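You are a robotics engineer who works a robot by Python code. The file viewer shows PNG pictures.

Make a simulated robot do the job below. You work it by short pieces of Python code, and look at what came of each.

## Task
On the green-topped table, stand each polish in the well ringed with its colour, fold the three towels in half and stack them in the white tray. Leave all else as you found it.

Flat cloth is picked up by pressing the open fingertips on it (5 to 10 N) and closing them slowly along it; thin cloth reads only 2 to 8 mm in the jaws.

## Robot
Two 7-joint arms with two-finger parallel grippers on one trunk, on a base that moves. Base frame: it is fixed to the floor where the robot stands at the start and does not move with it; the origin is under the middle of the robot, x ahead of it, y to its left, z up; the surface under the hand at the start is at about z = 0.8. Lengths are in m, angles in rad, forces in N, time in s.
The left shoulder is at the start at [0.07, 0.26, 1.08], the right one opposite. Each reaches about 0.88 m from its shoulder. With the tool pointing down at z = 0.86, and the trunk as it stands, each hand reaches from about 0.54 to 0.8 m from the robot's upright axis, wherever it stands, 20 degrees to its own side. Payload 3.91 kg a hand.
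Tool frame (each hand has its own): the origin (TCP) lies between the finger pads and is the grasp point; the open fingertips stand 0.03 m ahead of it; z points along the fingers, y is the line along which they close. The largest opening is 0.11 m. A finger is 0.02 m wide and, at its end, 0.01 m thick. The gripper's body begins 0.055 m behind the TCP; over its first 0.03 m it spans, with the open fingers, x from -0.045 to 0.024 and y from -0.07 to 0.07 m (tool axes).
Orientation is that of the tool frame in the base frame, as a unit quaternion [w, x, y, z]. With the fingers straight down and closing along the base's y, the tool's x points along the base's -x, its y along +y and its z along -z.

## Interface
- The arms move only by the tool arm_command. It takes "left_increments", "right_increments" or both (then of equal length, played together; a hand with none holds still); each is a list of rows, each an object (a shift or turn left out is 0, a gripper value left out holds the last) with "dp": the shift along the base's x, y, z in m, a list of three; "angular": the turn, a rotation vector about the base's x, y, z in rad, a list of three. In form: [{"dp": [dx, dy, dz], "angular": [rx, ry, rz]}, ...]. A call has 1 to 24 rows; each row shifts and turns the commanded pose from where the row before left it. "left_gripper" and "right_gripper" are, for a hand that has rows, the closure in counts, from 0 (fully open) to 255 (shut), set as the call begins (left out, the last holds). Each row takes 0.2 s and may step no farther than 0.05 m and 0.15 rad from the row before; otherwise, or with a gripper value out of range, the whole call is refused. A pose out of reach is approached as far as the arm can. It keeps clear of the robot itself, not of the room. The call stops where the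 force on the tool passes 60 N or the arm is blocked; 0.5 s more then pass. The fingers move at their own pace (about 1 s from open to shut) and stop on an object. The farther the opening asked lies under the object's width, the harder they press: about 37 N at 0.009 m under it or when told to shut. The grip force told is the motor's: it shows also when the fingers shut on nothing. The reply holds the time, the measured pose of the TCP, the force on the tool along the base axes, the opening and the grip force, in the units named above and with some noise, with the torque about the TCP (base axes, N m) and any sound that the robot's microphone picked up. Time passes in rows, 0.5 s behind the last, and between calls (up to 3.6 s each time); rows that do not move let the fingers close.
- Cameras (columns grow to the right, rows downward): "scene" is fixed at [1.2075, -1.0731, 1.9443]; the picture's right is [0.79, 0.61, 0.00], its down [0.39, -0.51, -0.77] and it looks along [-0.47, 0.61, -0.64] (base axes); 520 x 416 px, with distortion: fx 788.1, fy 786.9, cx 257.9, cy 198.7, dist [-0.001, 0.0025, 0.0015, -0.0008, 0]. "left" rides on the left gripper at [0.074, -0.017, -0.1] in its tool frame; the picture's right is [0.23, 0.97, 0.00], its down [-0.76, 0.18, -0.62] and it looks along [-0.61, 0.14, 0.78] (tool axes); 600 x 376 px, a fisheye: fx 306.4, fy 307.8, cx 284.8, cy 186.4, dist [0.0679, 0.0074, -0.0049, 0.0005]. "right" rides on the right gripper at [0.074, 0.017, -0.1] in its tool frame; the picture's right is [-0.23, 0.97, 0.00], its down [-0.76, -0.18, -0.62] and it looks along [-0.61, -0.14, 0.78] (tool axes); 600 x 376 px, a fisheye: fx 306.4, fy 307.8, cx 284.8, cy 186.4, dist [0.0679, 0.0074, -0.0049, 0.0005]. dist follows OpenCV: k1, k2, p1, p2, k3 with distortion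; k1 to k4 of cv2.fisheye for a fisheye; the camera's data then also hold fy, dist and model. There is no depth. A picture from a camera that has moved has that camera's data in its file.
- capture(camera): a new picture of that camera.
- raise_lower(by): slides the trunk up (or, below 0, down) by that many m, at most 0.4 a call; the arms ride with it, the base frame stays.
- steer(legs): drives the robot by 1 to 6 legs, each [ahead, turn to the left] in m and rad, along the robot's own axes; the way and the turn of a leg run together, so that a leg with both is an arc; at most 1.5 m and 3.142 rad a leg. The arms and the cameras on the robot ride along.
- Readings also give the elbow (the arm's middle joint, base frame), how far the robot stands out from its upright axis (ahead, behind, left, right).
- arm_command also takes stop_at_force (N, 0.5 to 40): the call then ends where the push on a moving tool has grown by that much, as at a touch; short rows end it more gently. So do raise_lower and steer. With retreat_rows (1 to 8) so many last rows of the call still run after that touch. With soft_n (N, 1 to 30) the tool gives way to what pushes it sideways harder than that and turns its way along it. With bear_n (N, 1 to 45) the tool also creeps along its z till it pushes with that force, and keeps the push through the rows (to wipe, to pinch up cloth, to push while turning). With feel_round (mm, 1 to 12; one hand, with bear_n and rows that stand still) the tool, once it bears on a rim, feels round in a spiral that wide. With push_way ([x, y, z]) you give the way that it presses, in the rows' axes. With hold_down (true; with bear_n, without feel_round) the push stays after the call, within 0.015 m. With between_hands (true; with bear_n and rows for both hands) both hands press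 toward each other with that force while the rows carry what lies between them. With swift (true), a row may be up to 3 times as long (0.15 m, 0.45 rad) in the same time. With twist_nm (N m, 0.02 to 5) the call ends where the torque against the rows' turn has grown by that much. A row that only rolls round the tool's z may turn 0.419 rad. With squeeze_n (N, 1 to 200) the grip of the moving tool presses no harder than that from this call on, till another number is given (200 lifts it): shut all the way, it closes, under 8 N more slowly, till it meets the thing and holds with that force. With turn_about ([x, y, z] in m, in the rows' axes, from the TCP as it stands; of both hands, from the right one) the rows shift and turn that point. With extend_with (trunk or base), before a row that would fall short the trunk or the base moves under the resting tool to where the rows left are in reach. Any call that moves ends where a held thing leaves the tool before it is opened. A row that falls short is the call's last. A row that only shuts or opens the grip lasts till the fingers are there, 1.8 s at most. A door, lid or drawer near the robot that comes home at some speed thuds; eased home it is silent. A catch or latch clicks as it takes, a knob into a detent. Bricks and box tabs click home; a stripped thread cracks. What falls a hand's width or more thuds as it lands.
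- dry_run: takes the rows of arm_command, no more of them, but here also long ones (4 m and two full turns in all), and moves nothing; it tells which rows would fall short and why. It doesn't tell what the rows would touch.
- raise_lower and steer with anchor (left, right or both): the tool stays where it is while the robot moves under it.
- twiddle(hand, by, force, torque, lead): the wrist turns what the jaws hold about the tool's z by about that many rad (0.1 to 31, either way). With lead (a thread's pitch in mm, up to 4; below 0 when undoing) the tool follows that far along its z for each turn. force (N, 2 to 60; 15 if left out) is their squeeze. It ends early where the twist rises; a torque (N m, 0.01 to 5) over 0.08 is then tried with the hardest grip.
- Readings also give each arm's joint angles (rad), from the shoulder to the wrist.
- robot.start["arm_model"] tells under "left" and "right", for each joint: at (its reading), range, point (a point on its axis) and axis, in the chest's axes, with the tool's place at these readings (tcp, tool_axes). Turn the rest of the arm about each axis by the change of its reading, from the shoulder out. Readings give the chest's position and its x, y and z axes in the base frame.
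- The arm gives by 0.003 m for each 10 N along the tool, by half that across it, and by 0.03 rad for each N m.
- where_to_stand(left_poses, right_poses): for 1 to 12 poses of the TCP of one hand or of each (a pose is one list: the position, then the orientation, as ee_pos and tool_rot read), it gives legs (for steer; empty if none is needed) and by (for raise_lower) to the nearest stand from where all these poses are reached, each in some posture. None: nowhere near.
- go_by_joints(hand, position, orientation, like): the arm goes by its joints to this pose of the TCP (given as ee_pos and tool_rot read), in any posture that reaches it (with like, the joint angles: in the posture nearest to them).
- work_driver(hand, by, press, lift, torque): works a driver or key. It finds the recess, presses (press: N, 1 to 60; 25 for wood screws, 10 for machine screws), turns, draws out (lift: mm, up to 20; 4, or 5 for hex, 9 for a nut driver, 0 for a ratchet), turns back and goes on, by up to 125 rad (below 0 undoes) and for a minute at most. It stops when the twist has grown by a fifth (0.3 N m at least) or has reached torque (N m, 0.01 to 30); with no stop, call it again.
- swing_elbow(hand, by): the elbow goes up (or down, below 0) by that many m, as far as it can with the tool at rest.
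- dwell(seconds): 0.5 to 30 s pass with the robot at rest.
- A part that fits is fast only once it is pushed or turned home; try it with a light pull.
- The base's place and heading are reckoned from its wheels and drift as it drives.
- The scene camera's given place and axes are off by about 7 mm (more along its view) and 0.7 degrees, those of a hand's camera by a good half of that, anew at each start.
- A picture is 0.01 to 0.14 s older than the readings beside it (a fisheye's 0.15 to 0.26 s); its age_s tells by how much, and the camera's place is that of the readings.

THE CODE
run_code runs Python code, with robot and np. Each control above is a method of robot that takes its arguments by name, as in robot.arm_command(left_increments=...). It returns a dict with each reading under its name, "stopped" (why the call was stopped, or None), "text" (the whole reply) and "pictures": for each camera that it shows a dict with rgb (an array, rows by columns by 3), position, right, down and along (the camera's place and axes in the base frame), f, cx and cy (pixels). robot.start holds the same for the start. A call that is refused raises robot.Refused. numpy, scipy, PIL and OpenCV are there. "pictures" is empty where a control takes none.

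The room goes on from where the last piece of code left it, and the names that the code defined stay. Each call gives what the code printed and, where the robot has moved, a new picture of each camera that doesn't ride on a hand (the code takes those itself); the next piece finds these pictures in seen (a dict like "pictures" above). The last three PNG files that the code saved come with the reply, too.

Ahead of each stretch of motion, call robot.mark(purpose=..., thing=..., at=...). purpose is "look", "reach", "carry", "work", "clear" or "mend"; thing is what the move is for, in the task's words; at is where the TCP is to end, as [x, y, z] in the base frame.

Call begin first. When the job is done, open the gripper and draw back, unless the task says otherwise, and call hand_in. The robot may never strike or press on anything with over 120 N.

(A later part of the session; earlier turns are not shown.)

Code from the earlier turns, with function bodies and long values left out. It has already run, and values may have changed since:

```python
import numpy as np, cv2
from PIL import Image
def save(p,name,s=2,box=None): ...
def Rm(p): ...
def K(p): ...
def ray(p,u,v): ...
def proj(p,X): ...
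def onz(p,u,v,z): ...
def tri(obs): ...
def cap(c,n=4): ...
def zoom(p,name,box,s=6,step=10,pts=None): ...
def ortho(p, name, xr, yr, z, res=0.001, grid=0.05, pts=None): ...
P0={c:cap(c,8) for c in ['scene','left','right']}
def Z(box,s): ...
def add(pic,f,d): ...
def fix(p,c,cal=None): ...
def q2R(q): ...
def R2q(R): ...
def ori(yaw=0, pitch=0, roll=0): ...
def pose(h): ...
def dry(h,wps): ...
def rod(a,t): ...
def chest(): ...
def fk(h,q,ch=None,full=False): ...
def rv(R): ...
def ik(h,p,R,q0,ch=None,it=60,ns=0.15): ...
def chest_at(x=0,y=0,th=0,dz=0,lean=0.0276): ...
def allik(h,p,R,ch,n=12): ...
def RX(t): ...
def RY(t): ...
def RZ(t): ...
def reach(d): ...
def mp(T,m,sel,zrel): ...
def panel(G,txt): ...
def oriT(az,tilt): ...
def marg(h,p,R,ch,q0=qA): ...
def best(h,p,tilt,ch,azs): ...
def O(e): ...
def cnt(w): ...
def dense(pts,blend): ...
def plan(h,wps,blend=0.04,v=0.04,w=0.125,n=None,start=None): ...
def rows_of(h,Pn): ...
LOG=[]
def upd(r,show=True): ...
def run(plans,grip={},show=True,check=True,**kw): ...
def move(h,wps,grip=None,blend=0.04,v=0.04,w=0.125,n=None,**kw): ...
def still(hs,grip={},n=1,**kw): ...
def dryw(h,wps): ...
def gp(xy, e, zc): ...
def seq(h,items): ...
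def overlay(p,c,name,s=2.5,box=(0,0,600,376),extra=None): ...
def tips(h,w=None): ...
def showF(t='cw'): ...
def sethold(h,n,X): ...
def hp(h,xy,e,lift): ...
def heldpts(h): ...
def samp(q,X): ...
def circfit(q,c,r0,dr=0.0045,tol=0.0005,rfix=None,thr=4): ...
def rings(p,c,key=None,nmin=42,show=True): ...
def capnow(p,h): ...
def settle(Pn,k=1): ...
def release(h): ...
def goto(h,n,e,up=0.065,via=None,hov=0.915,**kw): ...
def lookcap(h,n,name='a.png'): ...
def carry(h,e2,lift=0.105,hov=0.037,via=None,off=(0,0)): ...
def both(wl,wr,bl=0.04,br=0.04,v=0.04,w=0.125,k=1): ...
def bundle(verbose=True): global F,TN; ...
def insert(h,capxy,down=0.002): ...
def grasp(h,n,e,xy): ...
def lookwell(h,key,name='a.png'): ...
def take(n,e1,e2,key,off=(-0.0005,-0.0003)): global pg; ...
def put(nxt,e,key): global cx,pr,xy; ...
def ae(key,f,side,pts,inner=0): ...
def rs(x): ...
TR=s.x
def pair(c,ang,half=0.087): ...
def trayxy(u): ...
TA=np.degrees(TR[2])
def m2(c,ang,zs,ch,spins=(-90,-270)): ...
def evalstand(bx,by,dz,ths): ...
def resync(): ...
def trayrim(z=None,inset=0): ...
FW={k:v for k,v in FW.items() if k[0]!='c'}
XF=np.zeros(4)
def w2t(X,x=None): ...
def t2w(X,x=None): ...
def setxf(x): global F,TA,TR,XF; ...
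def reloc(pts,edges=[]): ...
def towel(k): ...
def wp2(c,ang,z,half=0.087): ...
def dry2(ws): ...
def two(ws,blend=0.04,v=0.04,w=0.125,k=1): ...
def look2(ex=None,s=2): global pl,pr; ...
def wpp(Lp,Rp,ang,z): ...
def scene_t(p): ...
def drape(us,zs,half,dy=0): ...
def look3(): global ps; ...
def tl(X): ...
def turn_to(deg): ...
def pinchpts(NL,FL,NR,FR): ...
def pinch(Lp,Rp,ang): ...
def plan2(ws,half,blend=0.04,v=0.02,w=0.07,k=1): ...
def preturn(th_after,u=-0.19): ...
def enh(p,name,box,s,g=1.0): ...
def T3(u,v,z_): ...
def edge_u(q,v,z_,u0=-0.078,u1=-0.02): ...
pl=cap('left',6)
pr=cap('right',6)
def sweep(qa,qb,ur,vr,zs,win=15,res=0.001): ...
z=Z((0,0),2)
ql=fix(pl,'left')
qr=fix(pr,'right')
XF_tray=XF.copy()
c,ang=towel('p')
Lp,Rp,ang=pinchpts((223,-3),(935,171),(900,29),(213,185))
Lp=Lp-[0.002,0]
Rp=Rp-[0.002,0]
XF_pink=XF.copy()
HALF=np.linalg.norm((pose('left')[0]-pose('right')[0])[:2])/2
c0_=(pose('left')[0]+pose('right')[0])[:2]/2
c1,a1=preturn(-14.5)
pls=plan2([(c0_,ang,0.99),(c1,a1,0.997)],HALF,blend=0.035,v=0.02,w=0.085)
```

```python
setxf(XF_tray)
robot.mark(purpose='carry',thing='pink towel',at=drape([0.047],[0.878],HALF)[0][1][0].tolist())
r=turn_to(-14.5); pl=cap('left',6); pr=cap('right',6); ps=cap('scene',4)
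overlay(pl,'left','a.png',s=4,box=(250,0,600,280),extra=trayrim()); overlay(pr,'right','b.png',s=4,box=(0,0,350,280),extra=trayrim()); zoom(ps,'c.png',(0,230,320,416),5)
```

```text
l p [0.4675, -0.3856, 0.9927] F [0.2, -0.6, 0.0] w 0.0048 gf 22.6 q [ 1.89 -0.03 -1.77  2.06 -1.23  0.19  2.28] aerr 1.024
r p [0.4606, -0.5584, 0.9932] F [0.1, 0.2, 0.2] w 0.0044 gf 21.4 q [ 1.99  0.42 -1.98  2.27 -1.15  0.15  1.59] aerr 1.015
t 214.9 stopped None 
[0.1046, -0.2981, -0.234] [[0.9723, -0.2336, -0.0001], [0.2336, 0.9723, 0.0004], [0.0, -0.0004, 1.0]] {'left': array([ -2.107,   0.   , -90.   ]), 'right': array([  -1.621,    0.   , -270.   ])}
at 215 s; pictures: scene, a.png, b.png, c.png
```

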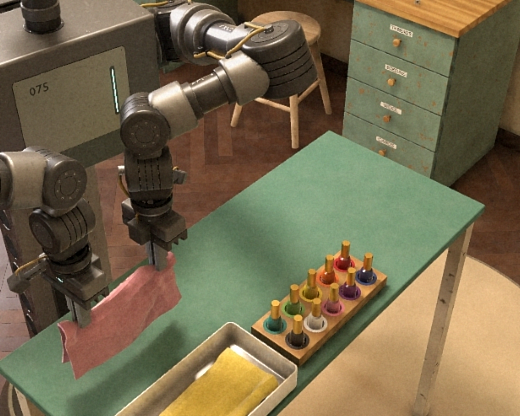

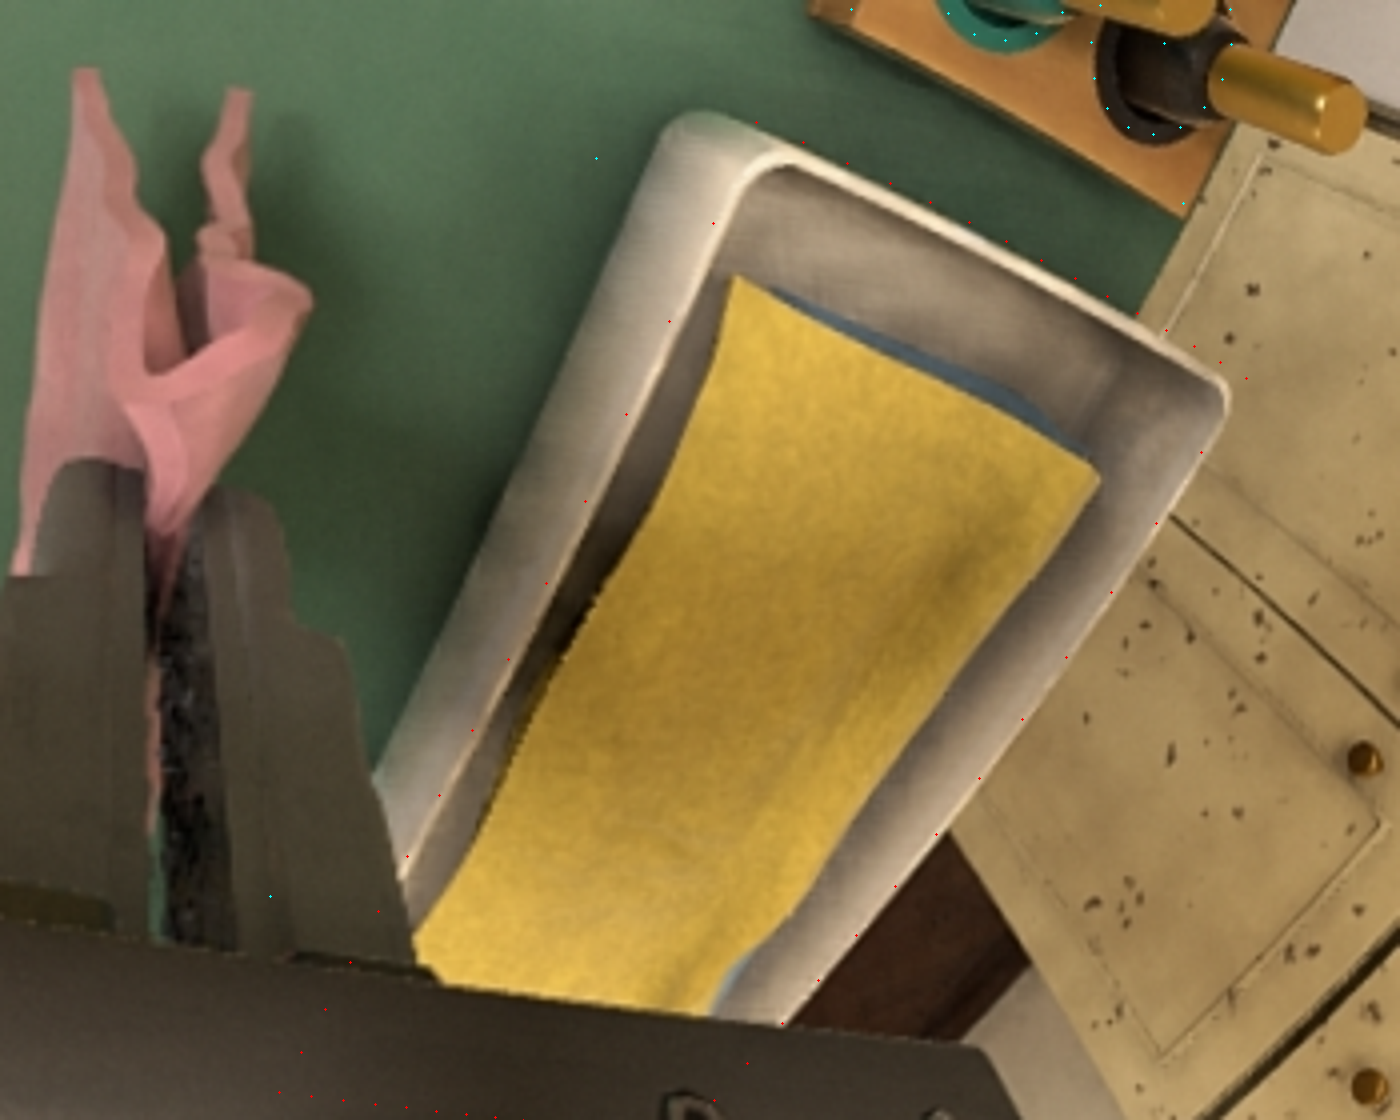

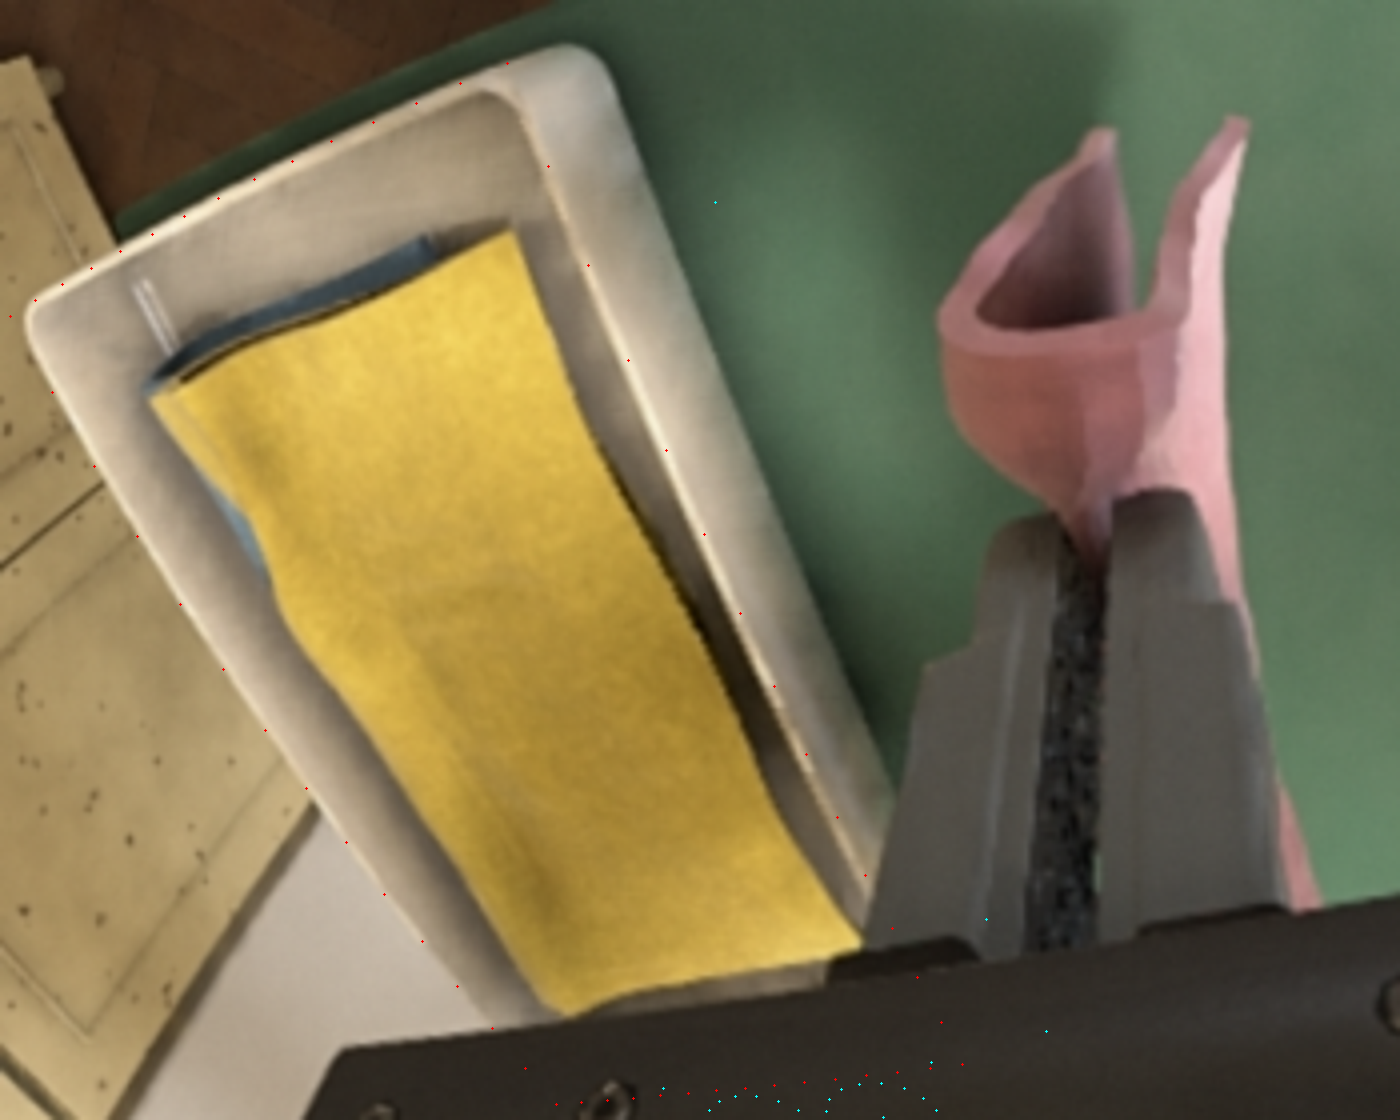

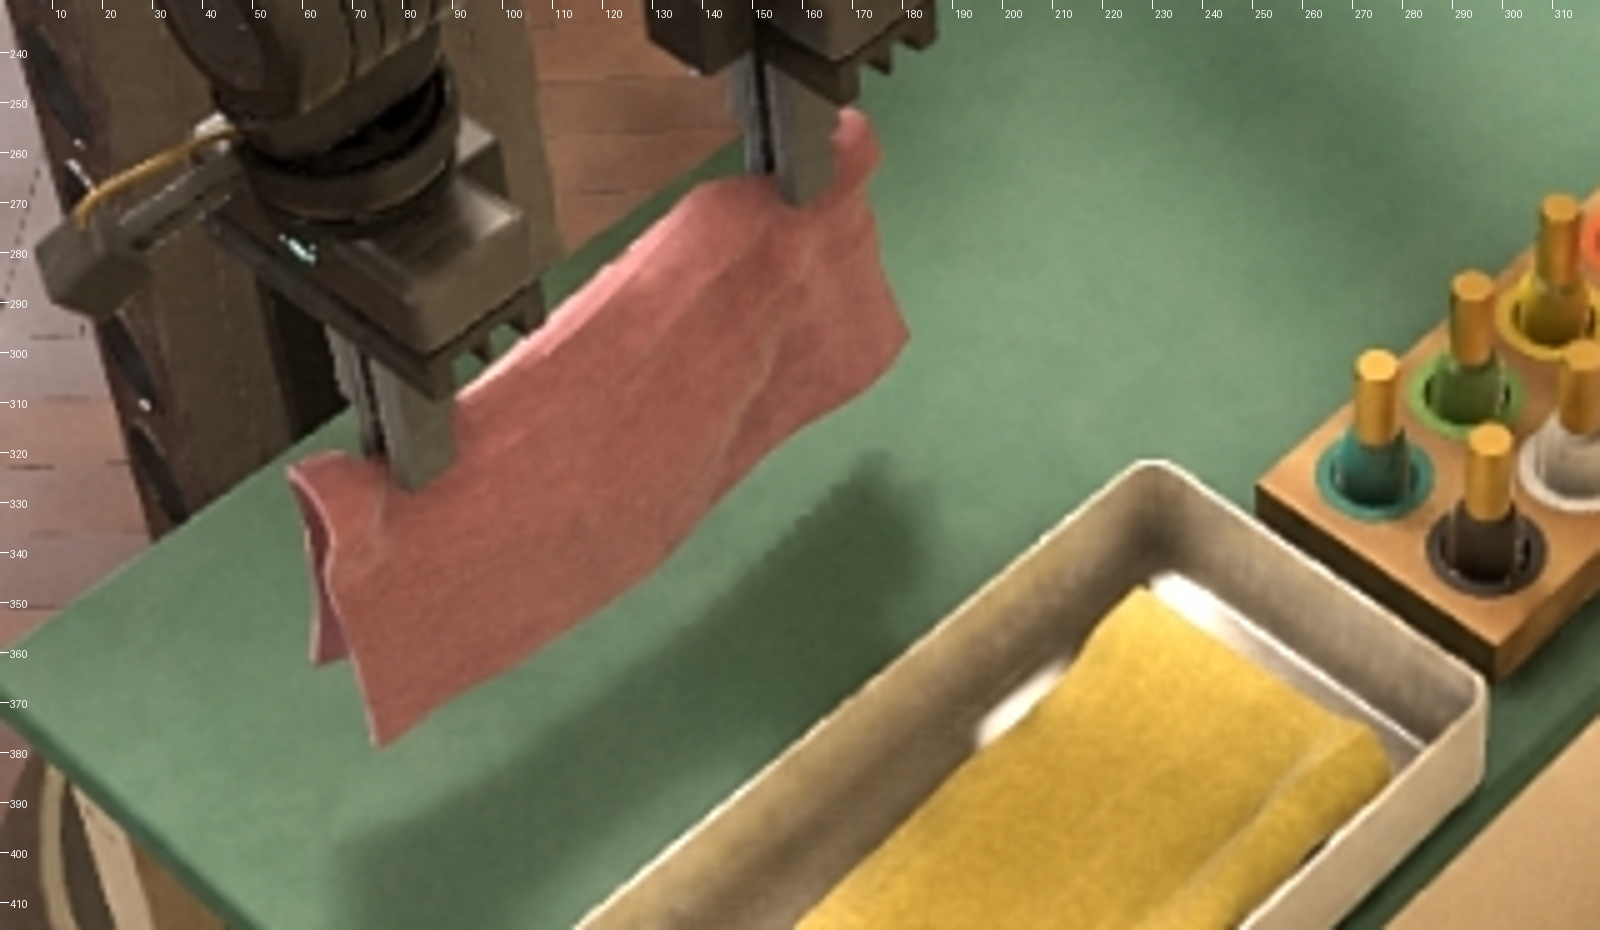

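```python
zl=Z((250,0),4); zr=Z((0,0),4); ql=fix(pl,'left'); qr=fix(pr,'right')
reloc([],[(ql,s,zl(*v)) for s,v in [('N',(715,225)),('N',(628,416)),('N',(512,660)),('N',(410,857)),('L',(885,190)),('L',(1100,303)),('F',(1203,456)),('F',(1068,660)),('F',(858,938))]]+[(qr,s,zr(*v)) for s,v in [('F',(56,390)),('F',(184,602)),('F',(388,892)),('R',(152,228)),('R',(372,118)),('N',(548,166)),('N',(668,450)),('N',(810,755))]])
Zm,Sc,U,V=sweep(ql,qr,(-0.05,0.085),(-0.11,0.11),np.arange(0.805,0.86,0.001),win=19)
print('v    ',np.round(V[0,10::14]*1000).astype(int))
for i in range(8,U.shape[0]-4,8): print('%5.0f'%(U[i,0]*1000),np.where(Sc[i,10::14]>0.4,np.round((Zm[i,10::14]-0.8)*1000),-1).astype(int))
qs=scene_t(ps); zs=Z((0,230),5)
for a,b in [((qs,*zs(910,338)),(ql,*zl(240,92))),((qs,*zs(378,746)),(qr,*zr(1103,132))),((qs,*zs(315,665)),(qr,*zr(1238,120))),((qs,*zs(1372,728)),(ql,*zl(1100,478)))]:
    X,e=tri([a,b]); print(tl(X),np.round(e,4))
print(tl(pose('left')[0]),tl(pose('right')[0]))
```

```text
XF mm [ 7.3  9.4  1.2 -2.3] res [ 0.3  0.1 -0.8 -1.  -0.4 -0.5  0.7  0.8  1.9 -1.  -1.4 -2.1 -0.5 -0.4 -0.7 -0.1  1.  -1.1]
v     [100  86  72  58  44  30  16   2 -12 -26 -40 -54 -68 -82 -96]
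   77 [35 35 33 31 30 30 30 30 14 15 15 47 47 30 16]
   69 [43 41 39 39 38 38 37 37 50 22 50 50 50 39 19]
   61 [49 43 42 42 45 45 44 45 57 57 57 45 57 30 26]
   53 [45 43 41 43 52 51 46 53 54 33 35 46 54 -1 34]
   45 [45 46 44 44 52 55 54 39 39 40 42 46 26 27 30]
   37 [31 51 49 48 52 55 59 59 27 48 49 48 46 38 -1]
   29 [29 27 26 56 56 59 59 55 26 26 56 56 25 26 27]
   21 [29 27 26 37 51 27 28 27 26 26 35 -1 53 25 26]
   13 [29 28 26 27 27 27 27 26 25 26 -1 26 26 25 27]
    5 [29 27 26 27 26 26 26 26 26 26 -1 26 27 26 27]
   -3 [55 27 26 27 26 26 26 26 26 33 28 28 27 26 27]
  -11 [28 27 27 27 26 27 27 27 27 27 28 28 27 27 28]
  -19 [28 28 27 27 27 27 28 27 27 27 28 28 27 27 28]
  -27 [28 28 27 27 26 27 28 27 27 27 27 27 26 26 27]
  -35 [ 8 10 11 13 12 10  9  8  9  9  7 14 14 14 13]
  -43 [10 12 16 16 15 13 12 12 12  9  7 18 19 18 16]
[-184.  135.  853.] [0.002 0.002]
[-194. -109.  838.] [0. 0.]
[-220. -111.  862.] [0. 0.]
[ 60. 120. 841.] [0. 0.]
[-192.   94.  993.] [-189.  -79.  993.]
at 215 s; pictures: none, as the robot has not moved
```

```python
DY=-0.003
ws=[(trayxy(u)+np.array([-np.sin(TR[2]),np.cos(TR[2])])*DY,TA,z_) for u,z_ in [(-0.145,0.964),(-0.075,0.958),(-0.015,0.93),(0.027,0.902),(0.049,0.882)]]
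pls=plan2(ws,HALF,blend=0.03,v=0.014,k=2); print(len(pls['left']))
r=run(pls); look3()
```

```text
23
l p [0.708, -0.4101, 0.8817] F [-0.1, 0.0, 0.0] w 0.0048 gf 22.6 q [ 1.67 -0.14 -2.2   0.99 -1.06  0.43  1.39] aerr 0.005
r p [0.6984, -0.5809, 0.8821] F [-0.5, -0.1, 0.2] w 0.0044 gf 21.5 q [ 1.67  0.06 -2.21  1.02 -1.06  0.4   0.85] aerr 0.007
t 220.7 stopped None {'left_mean force': [0.1, -0.23, 0.11], 'right_mean force': [-0.36, -0.25, 0.26], "left joints allow a turn about the tool's z of": [4.712, -1.92], "right joints allow a turn about the tool's z of": [2.443, -4.014]}
at 221 s; pictures: scene, a.png, b.png, c.png
```

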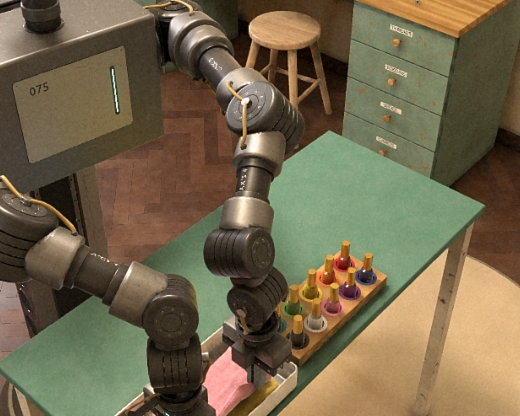

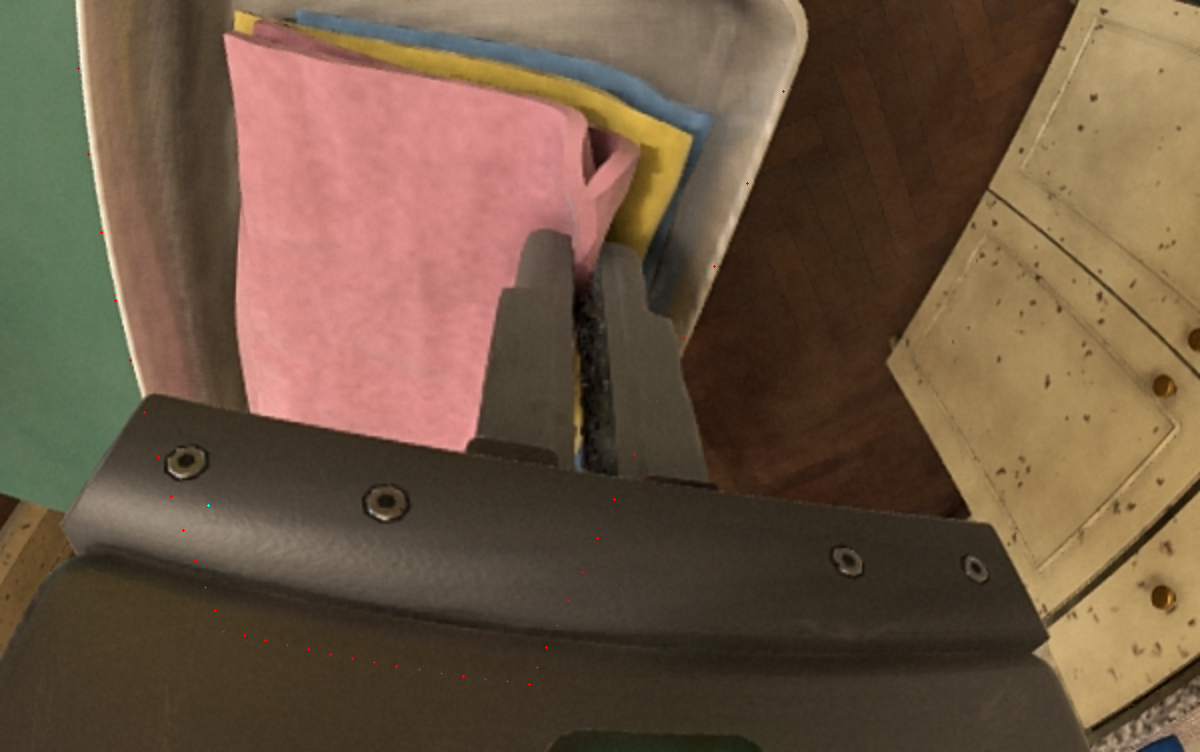

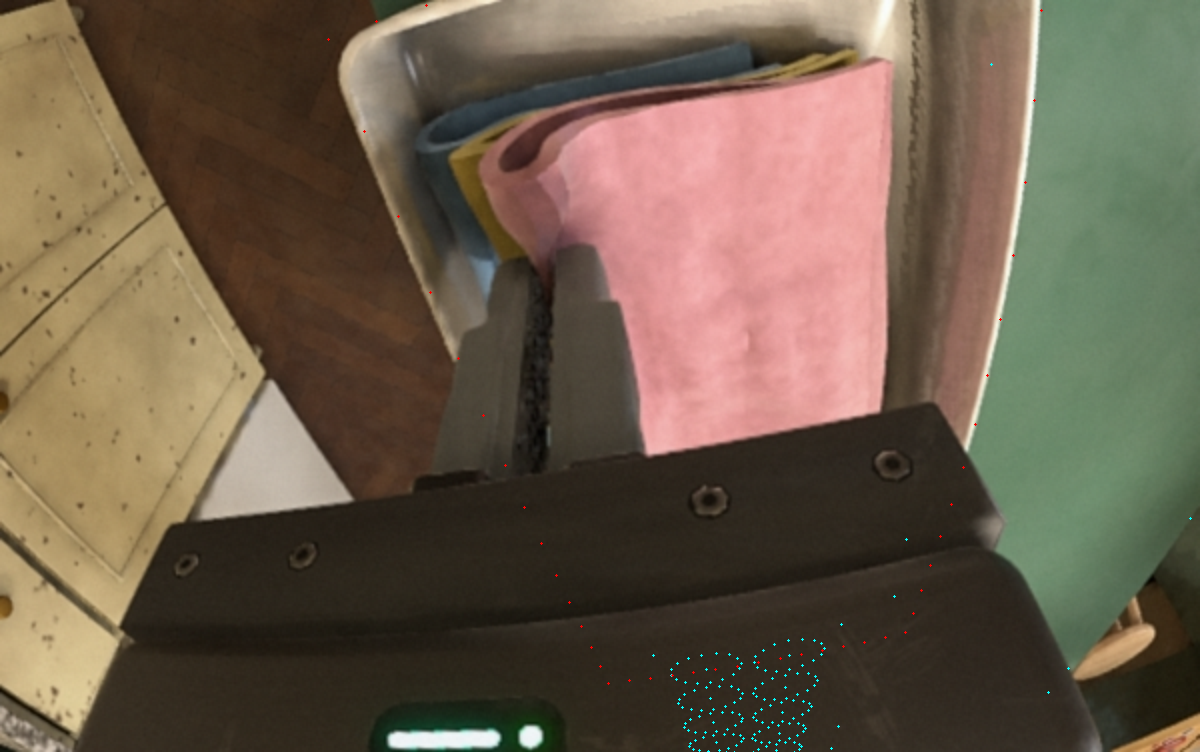

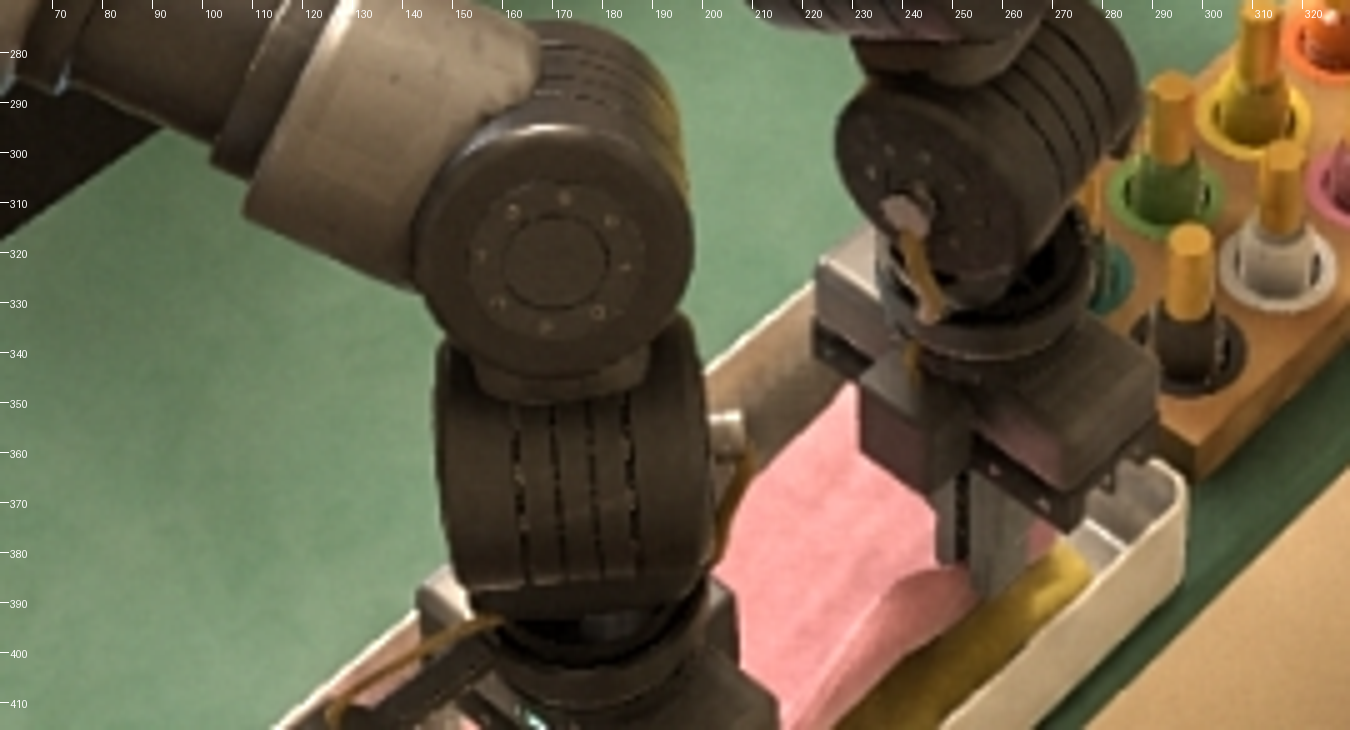

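```python
robot.mark(purpose='clear',thing='pink towel',at=drape([-0.17],[1.0],HALF,DY)[0][1][0].tolist())
r=still(['left','right'],{'left':0.032,'right':0.032},n=3)
PP=(cap('left',3),cap('right',3))
r=run(two(drape([0.049,-0.17],[0.97,1.0],HALF,DY),blend=0.04,v=0.03,k=1))
pl=cap('left',6); pr=cap('right',6); ps=cap('scene',8)
zoom(pl,'a.png',(300,0,600,280),4,step=20); zoom(pr,'b.png',(0,0,300,280),4,step=20); zoom(ps,'c.png',(110,225,410,416),5,step=20)
```

```text
l p [0.7078, -0.4096, 0.8824] F [0.3, 0.1, 0.2] w 0.0318 gf 0.1 q [ 1.67 -0.14 -2.2   0.99 -1.06  0.43  1.39] aerr 0.005
r p [0.6984, -0.581, 0.8819] F [-0.7, -0.3, 0.3] w 0.0314 gf 0.0 q [ 1.67  0.06 -2.21  1.02 -1.06  0.4   0.85] aerr 0.007
t 221.9 stopped None {'left_mean force': [0.16, -0.1, 0.22], 'right_mean force': [-0.51, -0.25, 0.29], "left joints allow a turn about the tool's z of": [4.712, -1.92], "right joints allow a turn about the tool's z of": [2.443, -4.014]}
l p [0.4893, -0.3978, 0.9993] F [0.5, 0.0, 0.3] w 0.0318 gf 0.0 q [ 1.92 -0.04 -1.8   1.97 -1.21  0.23  2.18] aerr 0.003
r p [0.4796, -0.5706, 1.0004] F [-0.2, -0.3, 0.6] w 0.0314 gf 0.2 q [ 1.99  0.45 -1.97  2.2  -1.18  0.19  1.53] aerr 0.006
t 224.9 stopped None {"left joints allow a turn about the tool's z of": [5.236, -0.873], "right joints allow a turn about the tool's z of": [1.396, -4.538]}
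at 225 s; pictures: scene, a.png, b.png, c.png
```

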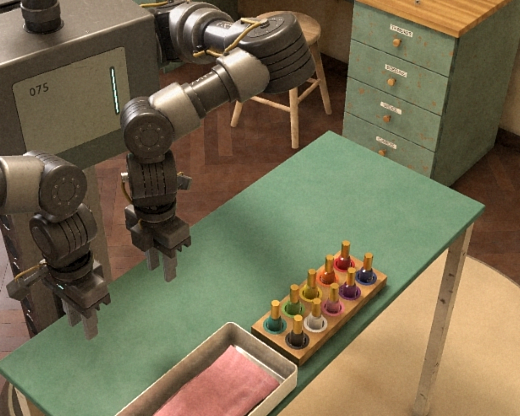

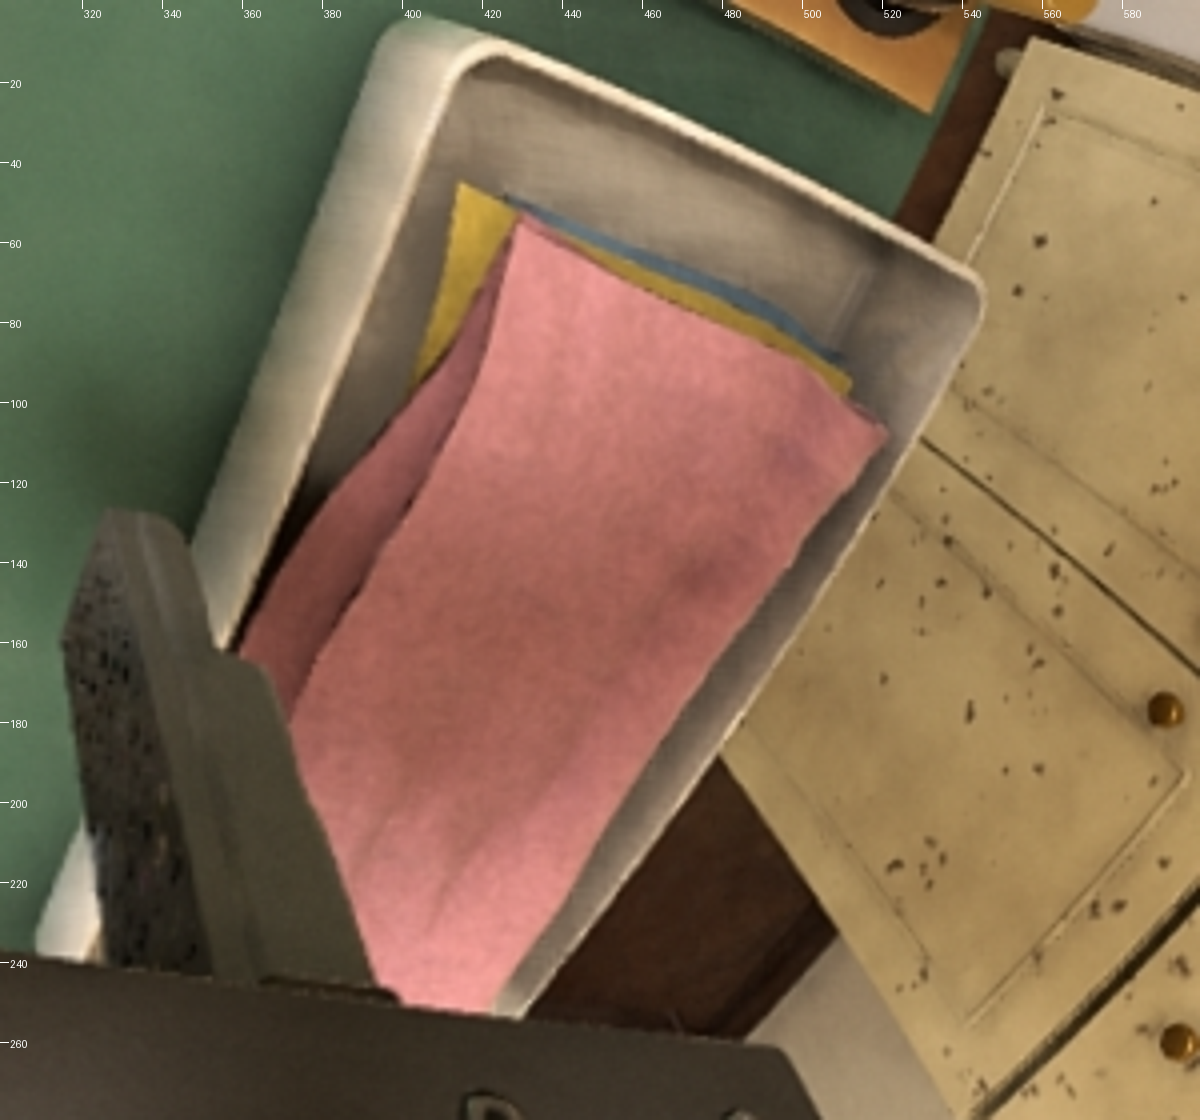

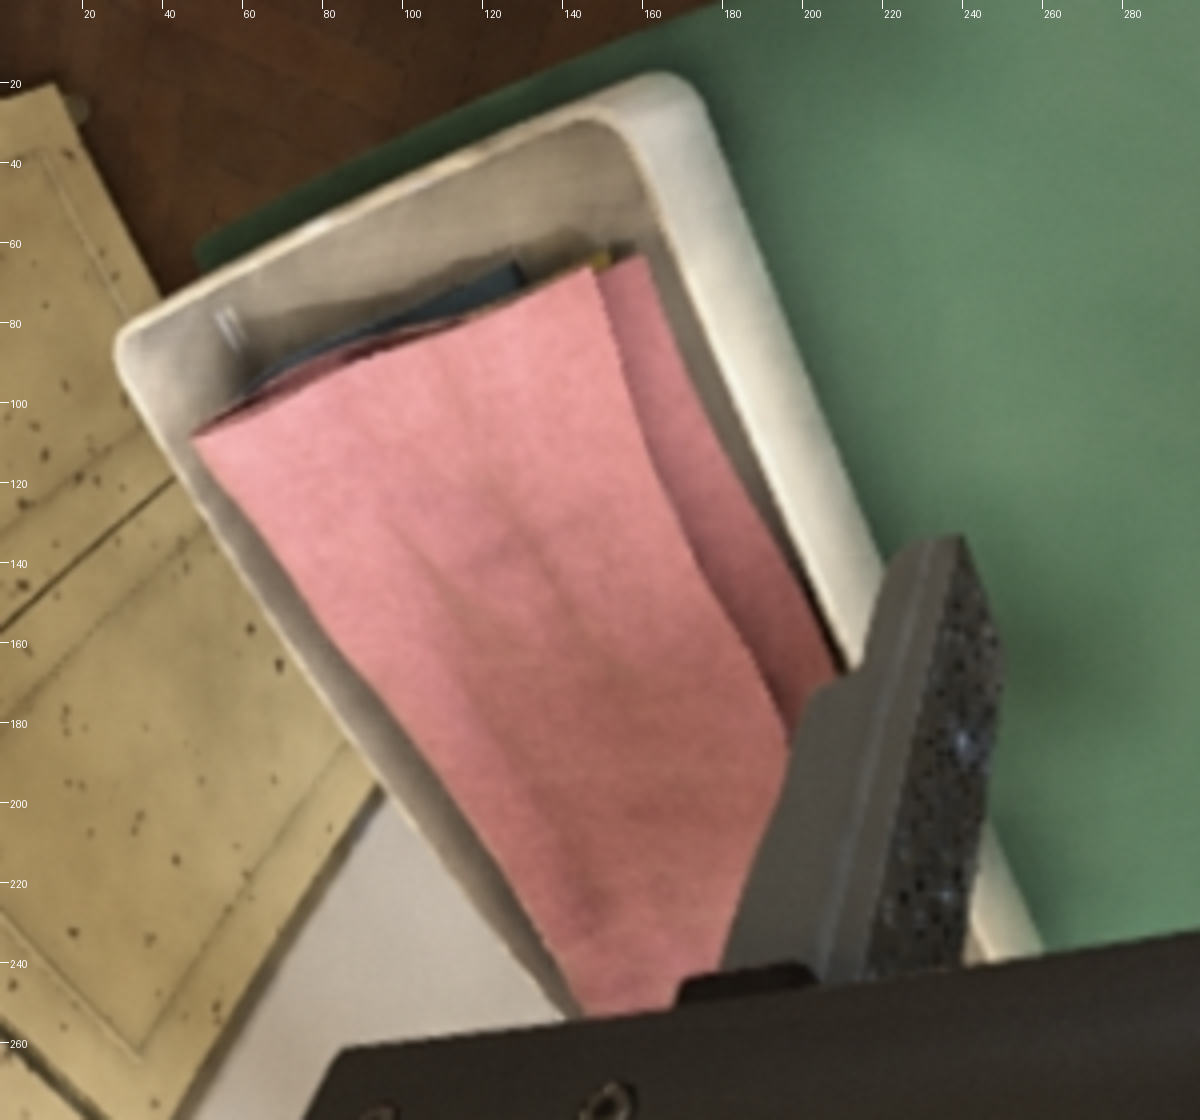

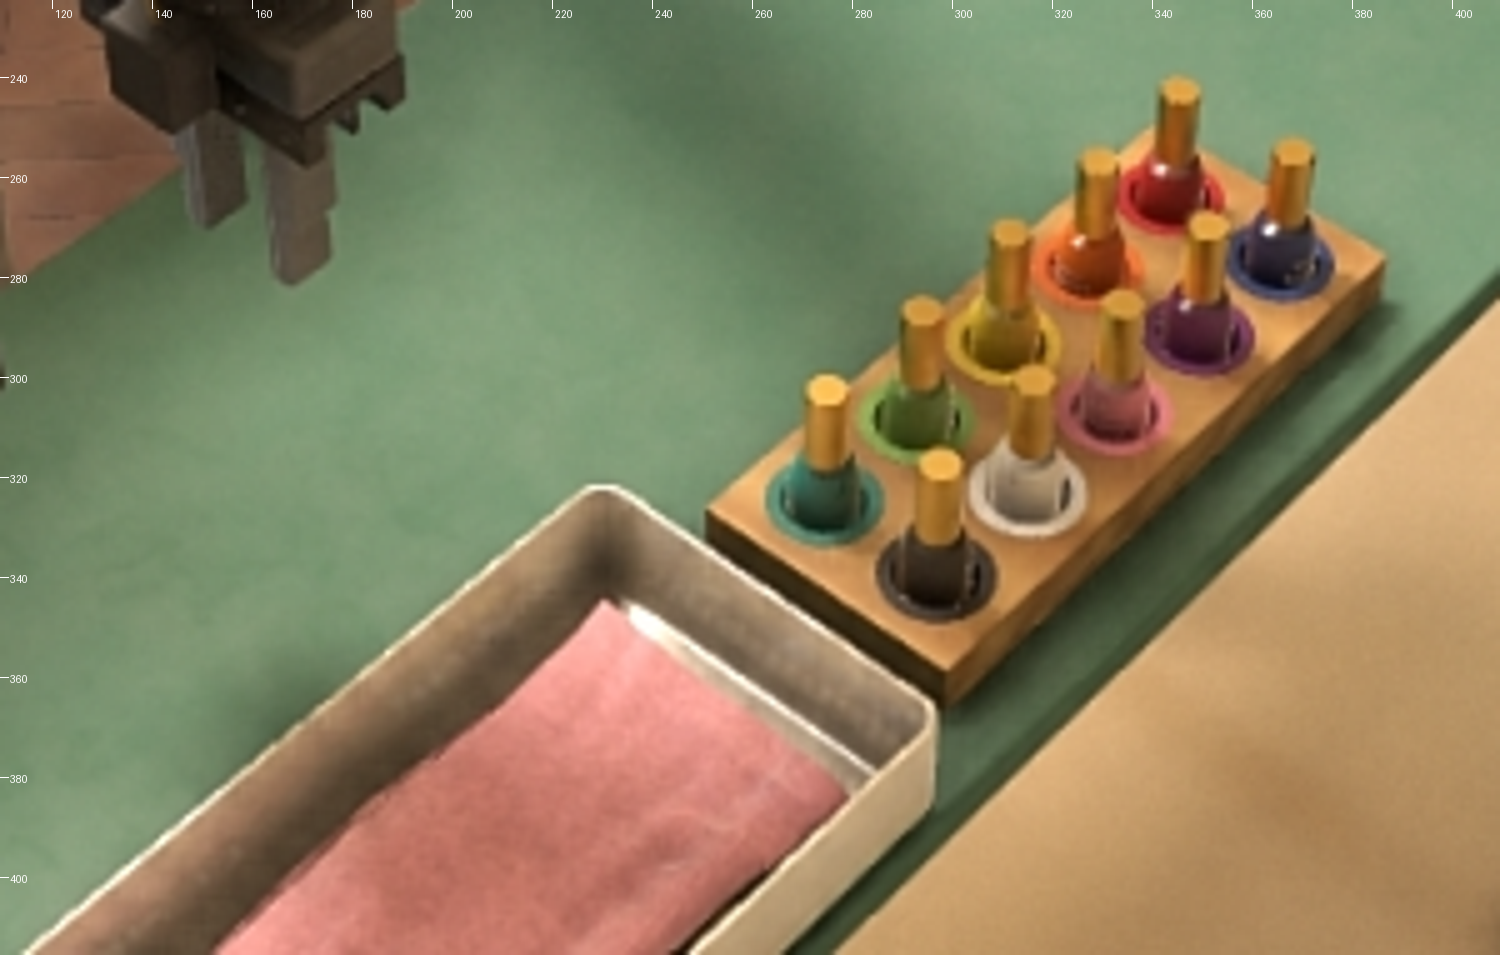

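```python
ql=fix(pl,'left'); qr=fix(pr,'right'); qs=scene_t(ps); zl=Z((300,0),4); zr=Z((0,0),4); zs=Z((110,225),5)
X,e=tri([(qs,*zs(606,600)),(ql,*zl(519,218))]); print('top L corner',tl(X),np.round(e,4))
print('top R',tl(onz(qr,*zr(594,267),0.831)),'low R',tl(onz(qr,*zr(645,254),0.824)),'fold R',tl(onz(qr,*zr(191,437),0.843)),'fold L',tl(onz(ql,*zl(888,434),0.843)))
print('mid top',tl(onz(qr,*zr(745,655),0.831)),'mid low',tl(onz(qr,*zr(822,630),0.822)))
Zm,Sc,U,V=sweep(ql,qr,(-0.04,0.08),(-0.11,0.11),np.arange(0.815,0.875,0.001),win=21)
for i in range(8,U.shape[0]-4,12): print('%5.0f'%(U[i,0]*1000),np.where(Sc[i,10::20]>0.4,np.round((Zm[i,10::20]-0.8)*1000),-1).astype(int))
S=fix(ps,'scene')
for n,v in dict(red=(1180,88),blue=(1293,152),orange=(1100,161),purple=(1210,224),yellow=(1011,233),pink=(1124,303),green=(922,310),white=(1035,379),teal=(827,389),black=(941,462)).items():
    zz=np.arange(0.86,0.9,0.0005); d=[np.linalg.norm(onz(S,*zs(*v),z_)[:2]-FW['w_'+n][:2]) for z_ in zz]; i=int(np.argmin(d)); print(n,round(zz[i],4),round(d[i]*1000,1),end=' | ')
a=P0['scene']['rgb'].astype(float); b=ps['rgb'].astype(float)
Image.fromarray(np.dstack([a.mean(2),b.mean(2),b.mean(2)]).astype(np.uint8)).resize((1300,1040),Image.BICUBIC).save('a.png')
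print([l for t in LOG if t for l in t.split('\n') if any(k in l.lower() for k in ['sound','thud','bump','heard','crack'])])
```

```text
top L corner [-46. 124. 834.] [0.001 0.001]
top R [ -52. -122.  831.] low R [ -63. -120.  824.] fold R [  75. -124.  843.] fold L [ 77. 111. 843.]
mid top [-45. -10. 831.] mid low [-65.  -7. 822.]
   72 [41 45 50 50 50 46 31 43 34 35 38]
   60 [-1 46 47 49 56 53 43 44 45 53 46]
   48 [-1 55 53 51 56 59 49 75 52 53 51]
   36 [-1 39 42 62 62 73 38 39 41 66 -1]
   24 [-1 37 38 38 74 73 38 39 41 43 69]
   12 [-1 -1 38 37 36 37 37 39 47 -1 -1]
   -0 [-1 -1 -1 37 36 37 37 39 29 -1 -1]
  -12 [-1 -1 -1 -1 -1 38 40 39 -1 47 -1]
  -24 [-1 -1 -1 -1 17 15 40 -1 -1 -1 -1]
red 0.883 0.3 | blue 0.882 0.4 | orange 0.8815 1.0 | purple 0.883 0.2 | yellow 0.8825 0.4 | pink 0.8815 0.2 | green 0.8825 0.6 | white 0.884 0.2 | teal 0.883 0.2 | black 0.884 0.3 | []
at 225 s; pictures: a.png
```

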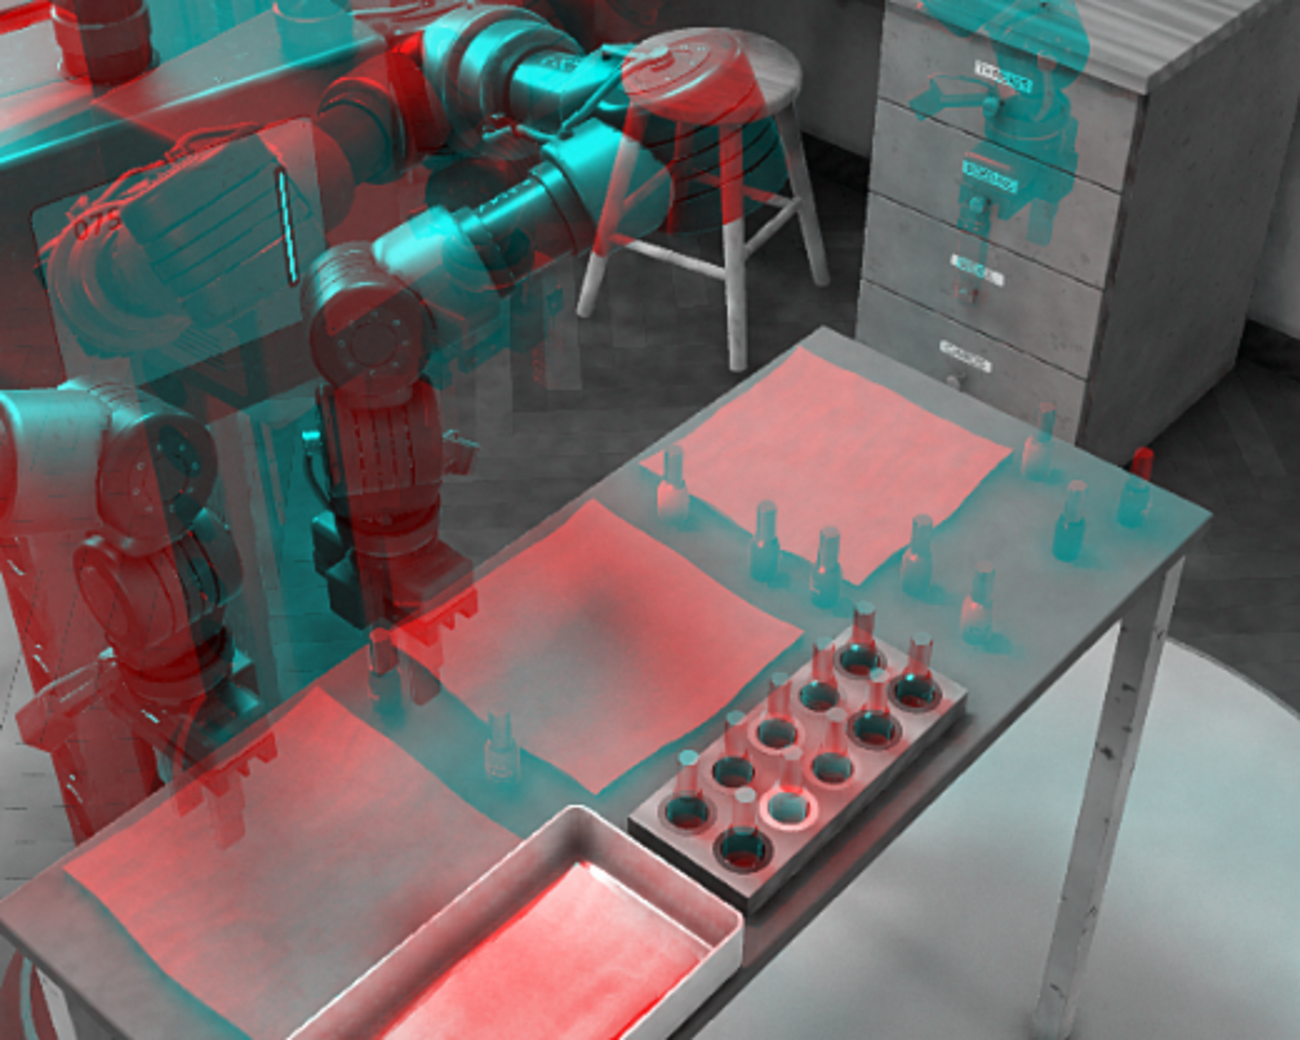

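```python
ws=drape([-0.2],[1.03],HALF,DY)
robot.mark(purpose='clear',thing='towels in the white tray',at=ws[0][1][0].tolist())
r=run(two(ws,v=0.015,k=1),{'left':0.11,'right':0.11})
pl=cap('left',4); pr=cap('right',4)
Image.fromarray(np.hstack([pr['rgb'][:,:300],pl['rgb'][:,300:]])).resize((1500,940),Image.BICUBIC).save('a.png')
```

```text
l p [0.4589, -0.3955, 1.03] F [0.1, 0.0, 0.1] w 0.1097 gf 0.0 q [ 1.98 -0.05 -1.72  2.05 -1.23  0.28  2.3 ] aerr 0.003
r p [0.449, -0.5677, 1.0299] F [0.0, 0.0, 0.4] w 0.11 gf 0.1 q [ 2.06  0.48 -1.92  2.33 -1.19  0.24  1.64] aerr 0.006
t 226.3 stopped None {"left joints allow a turn about the tool's z of": [5.411, -0.698], "right joints allow a turn about the tool's z of": [1.222, -4.538]}
at 226 s; pictures: scene, a.png
```

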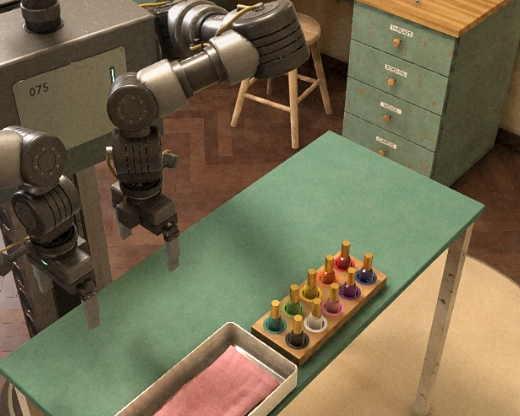

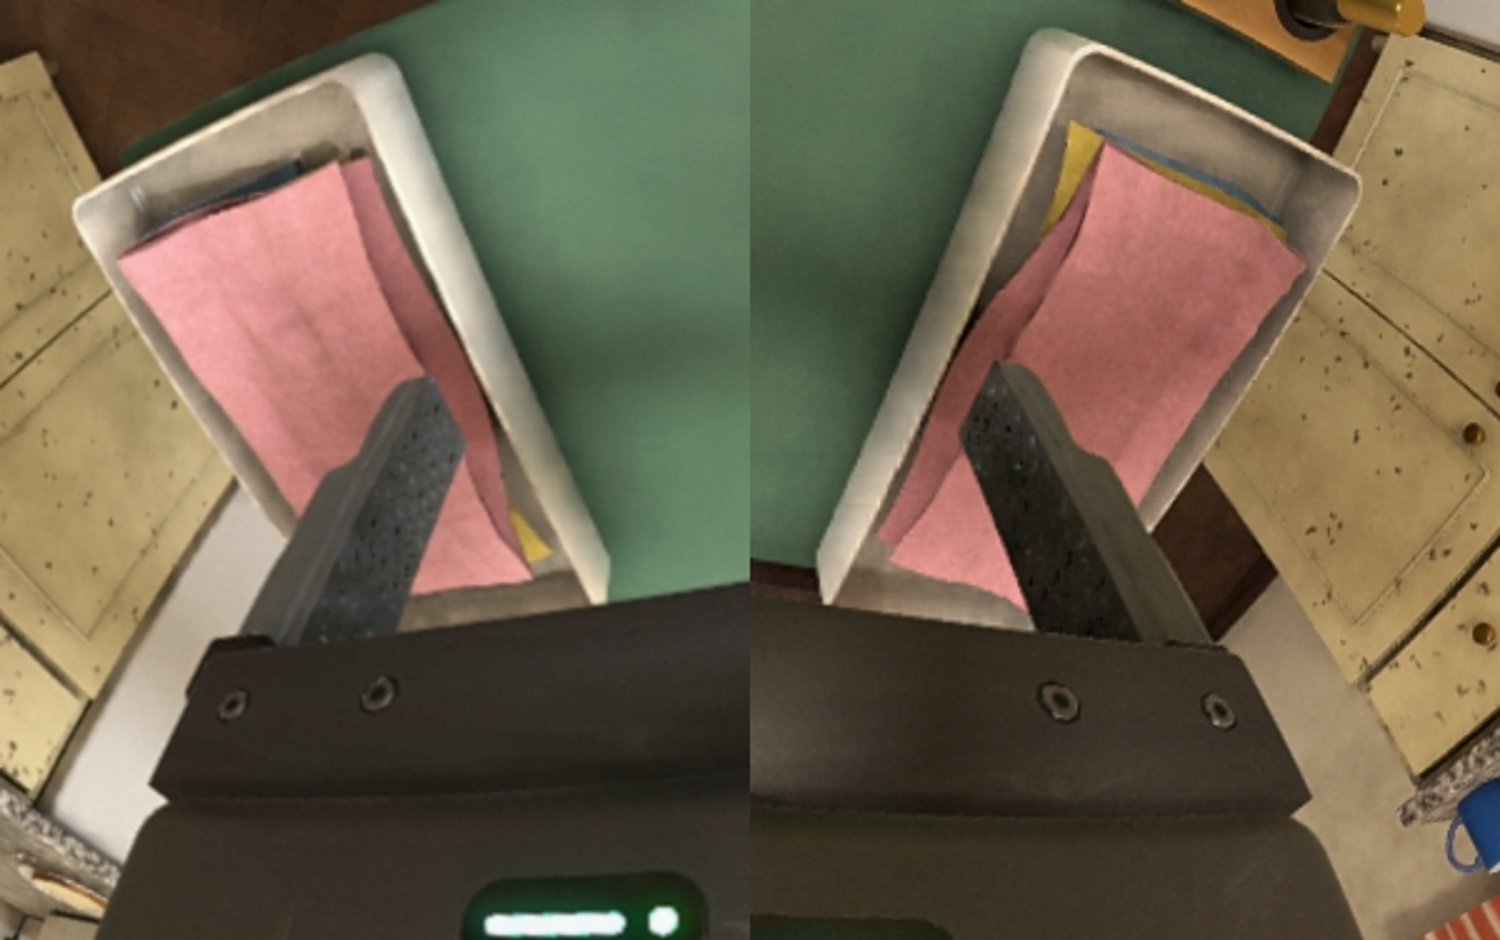

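Request:
hand_in()

```text
Handed in.
```

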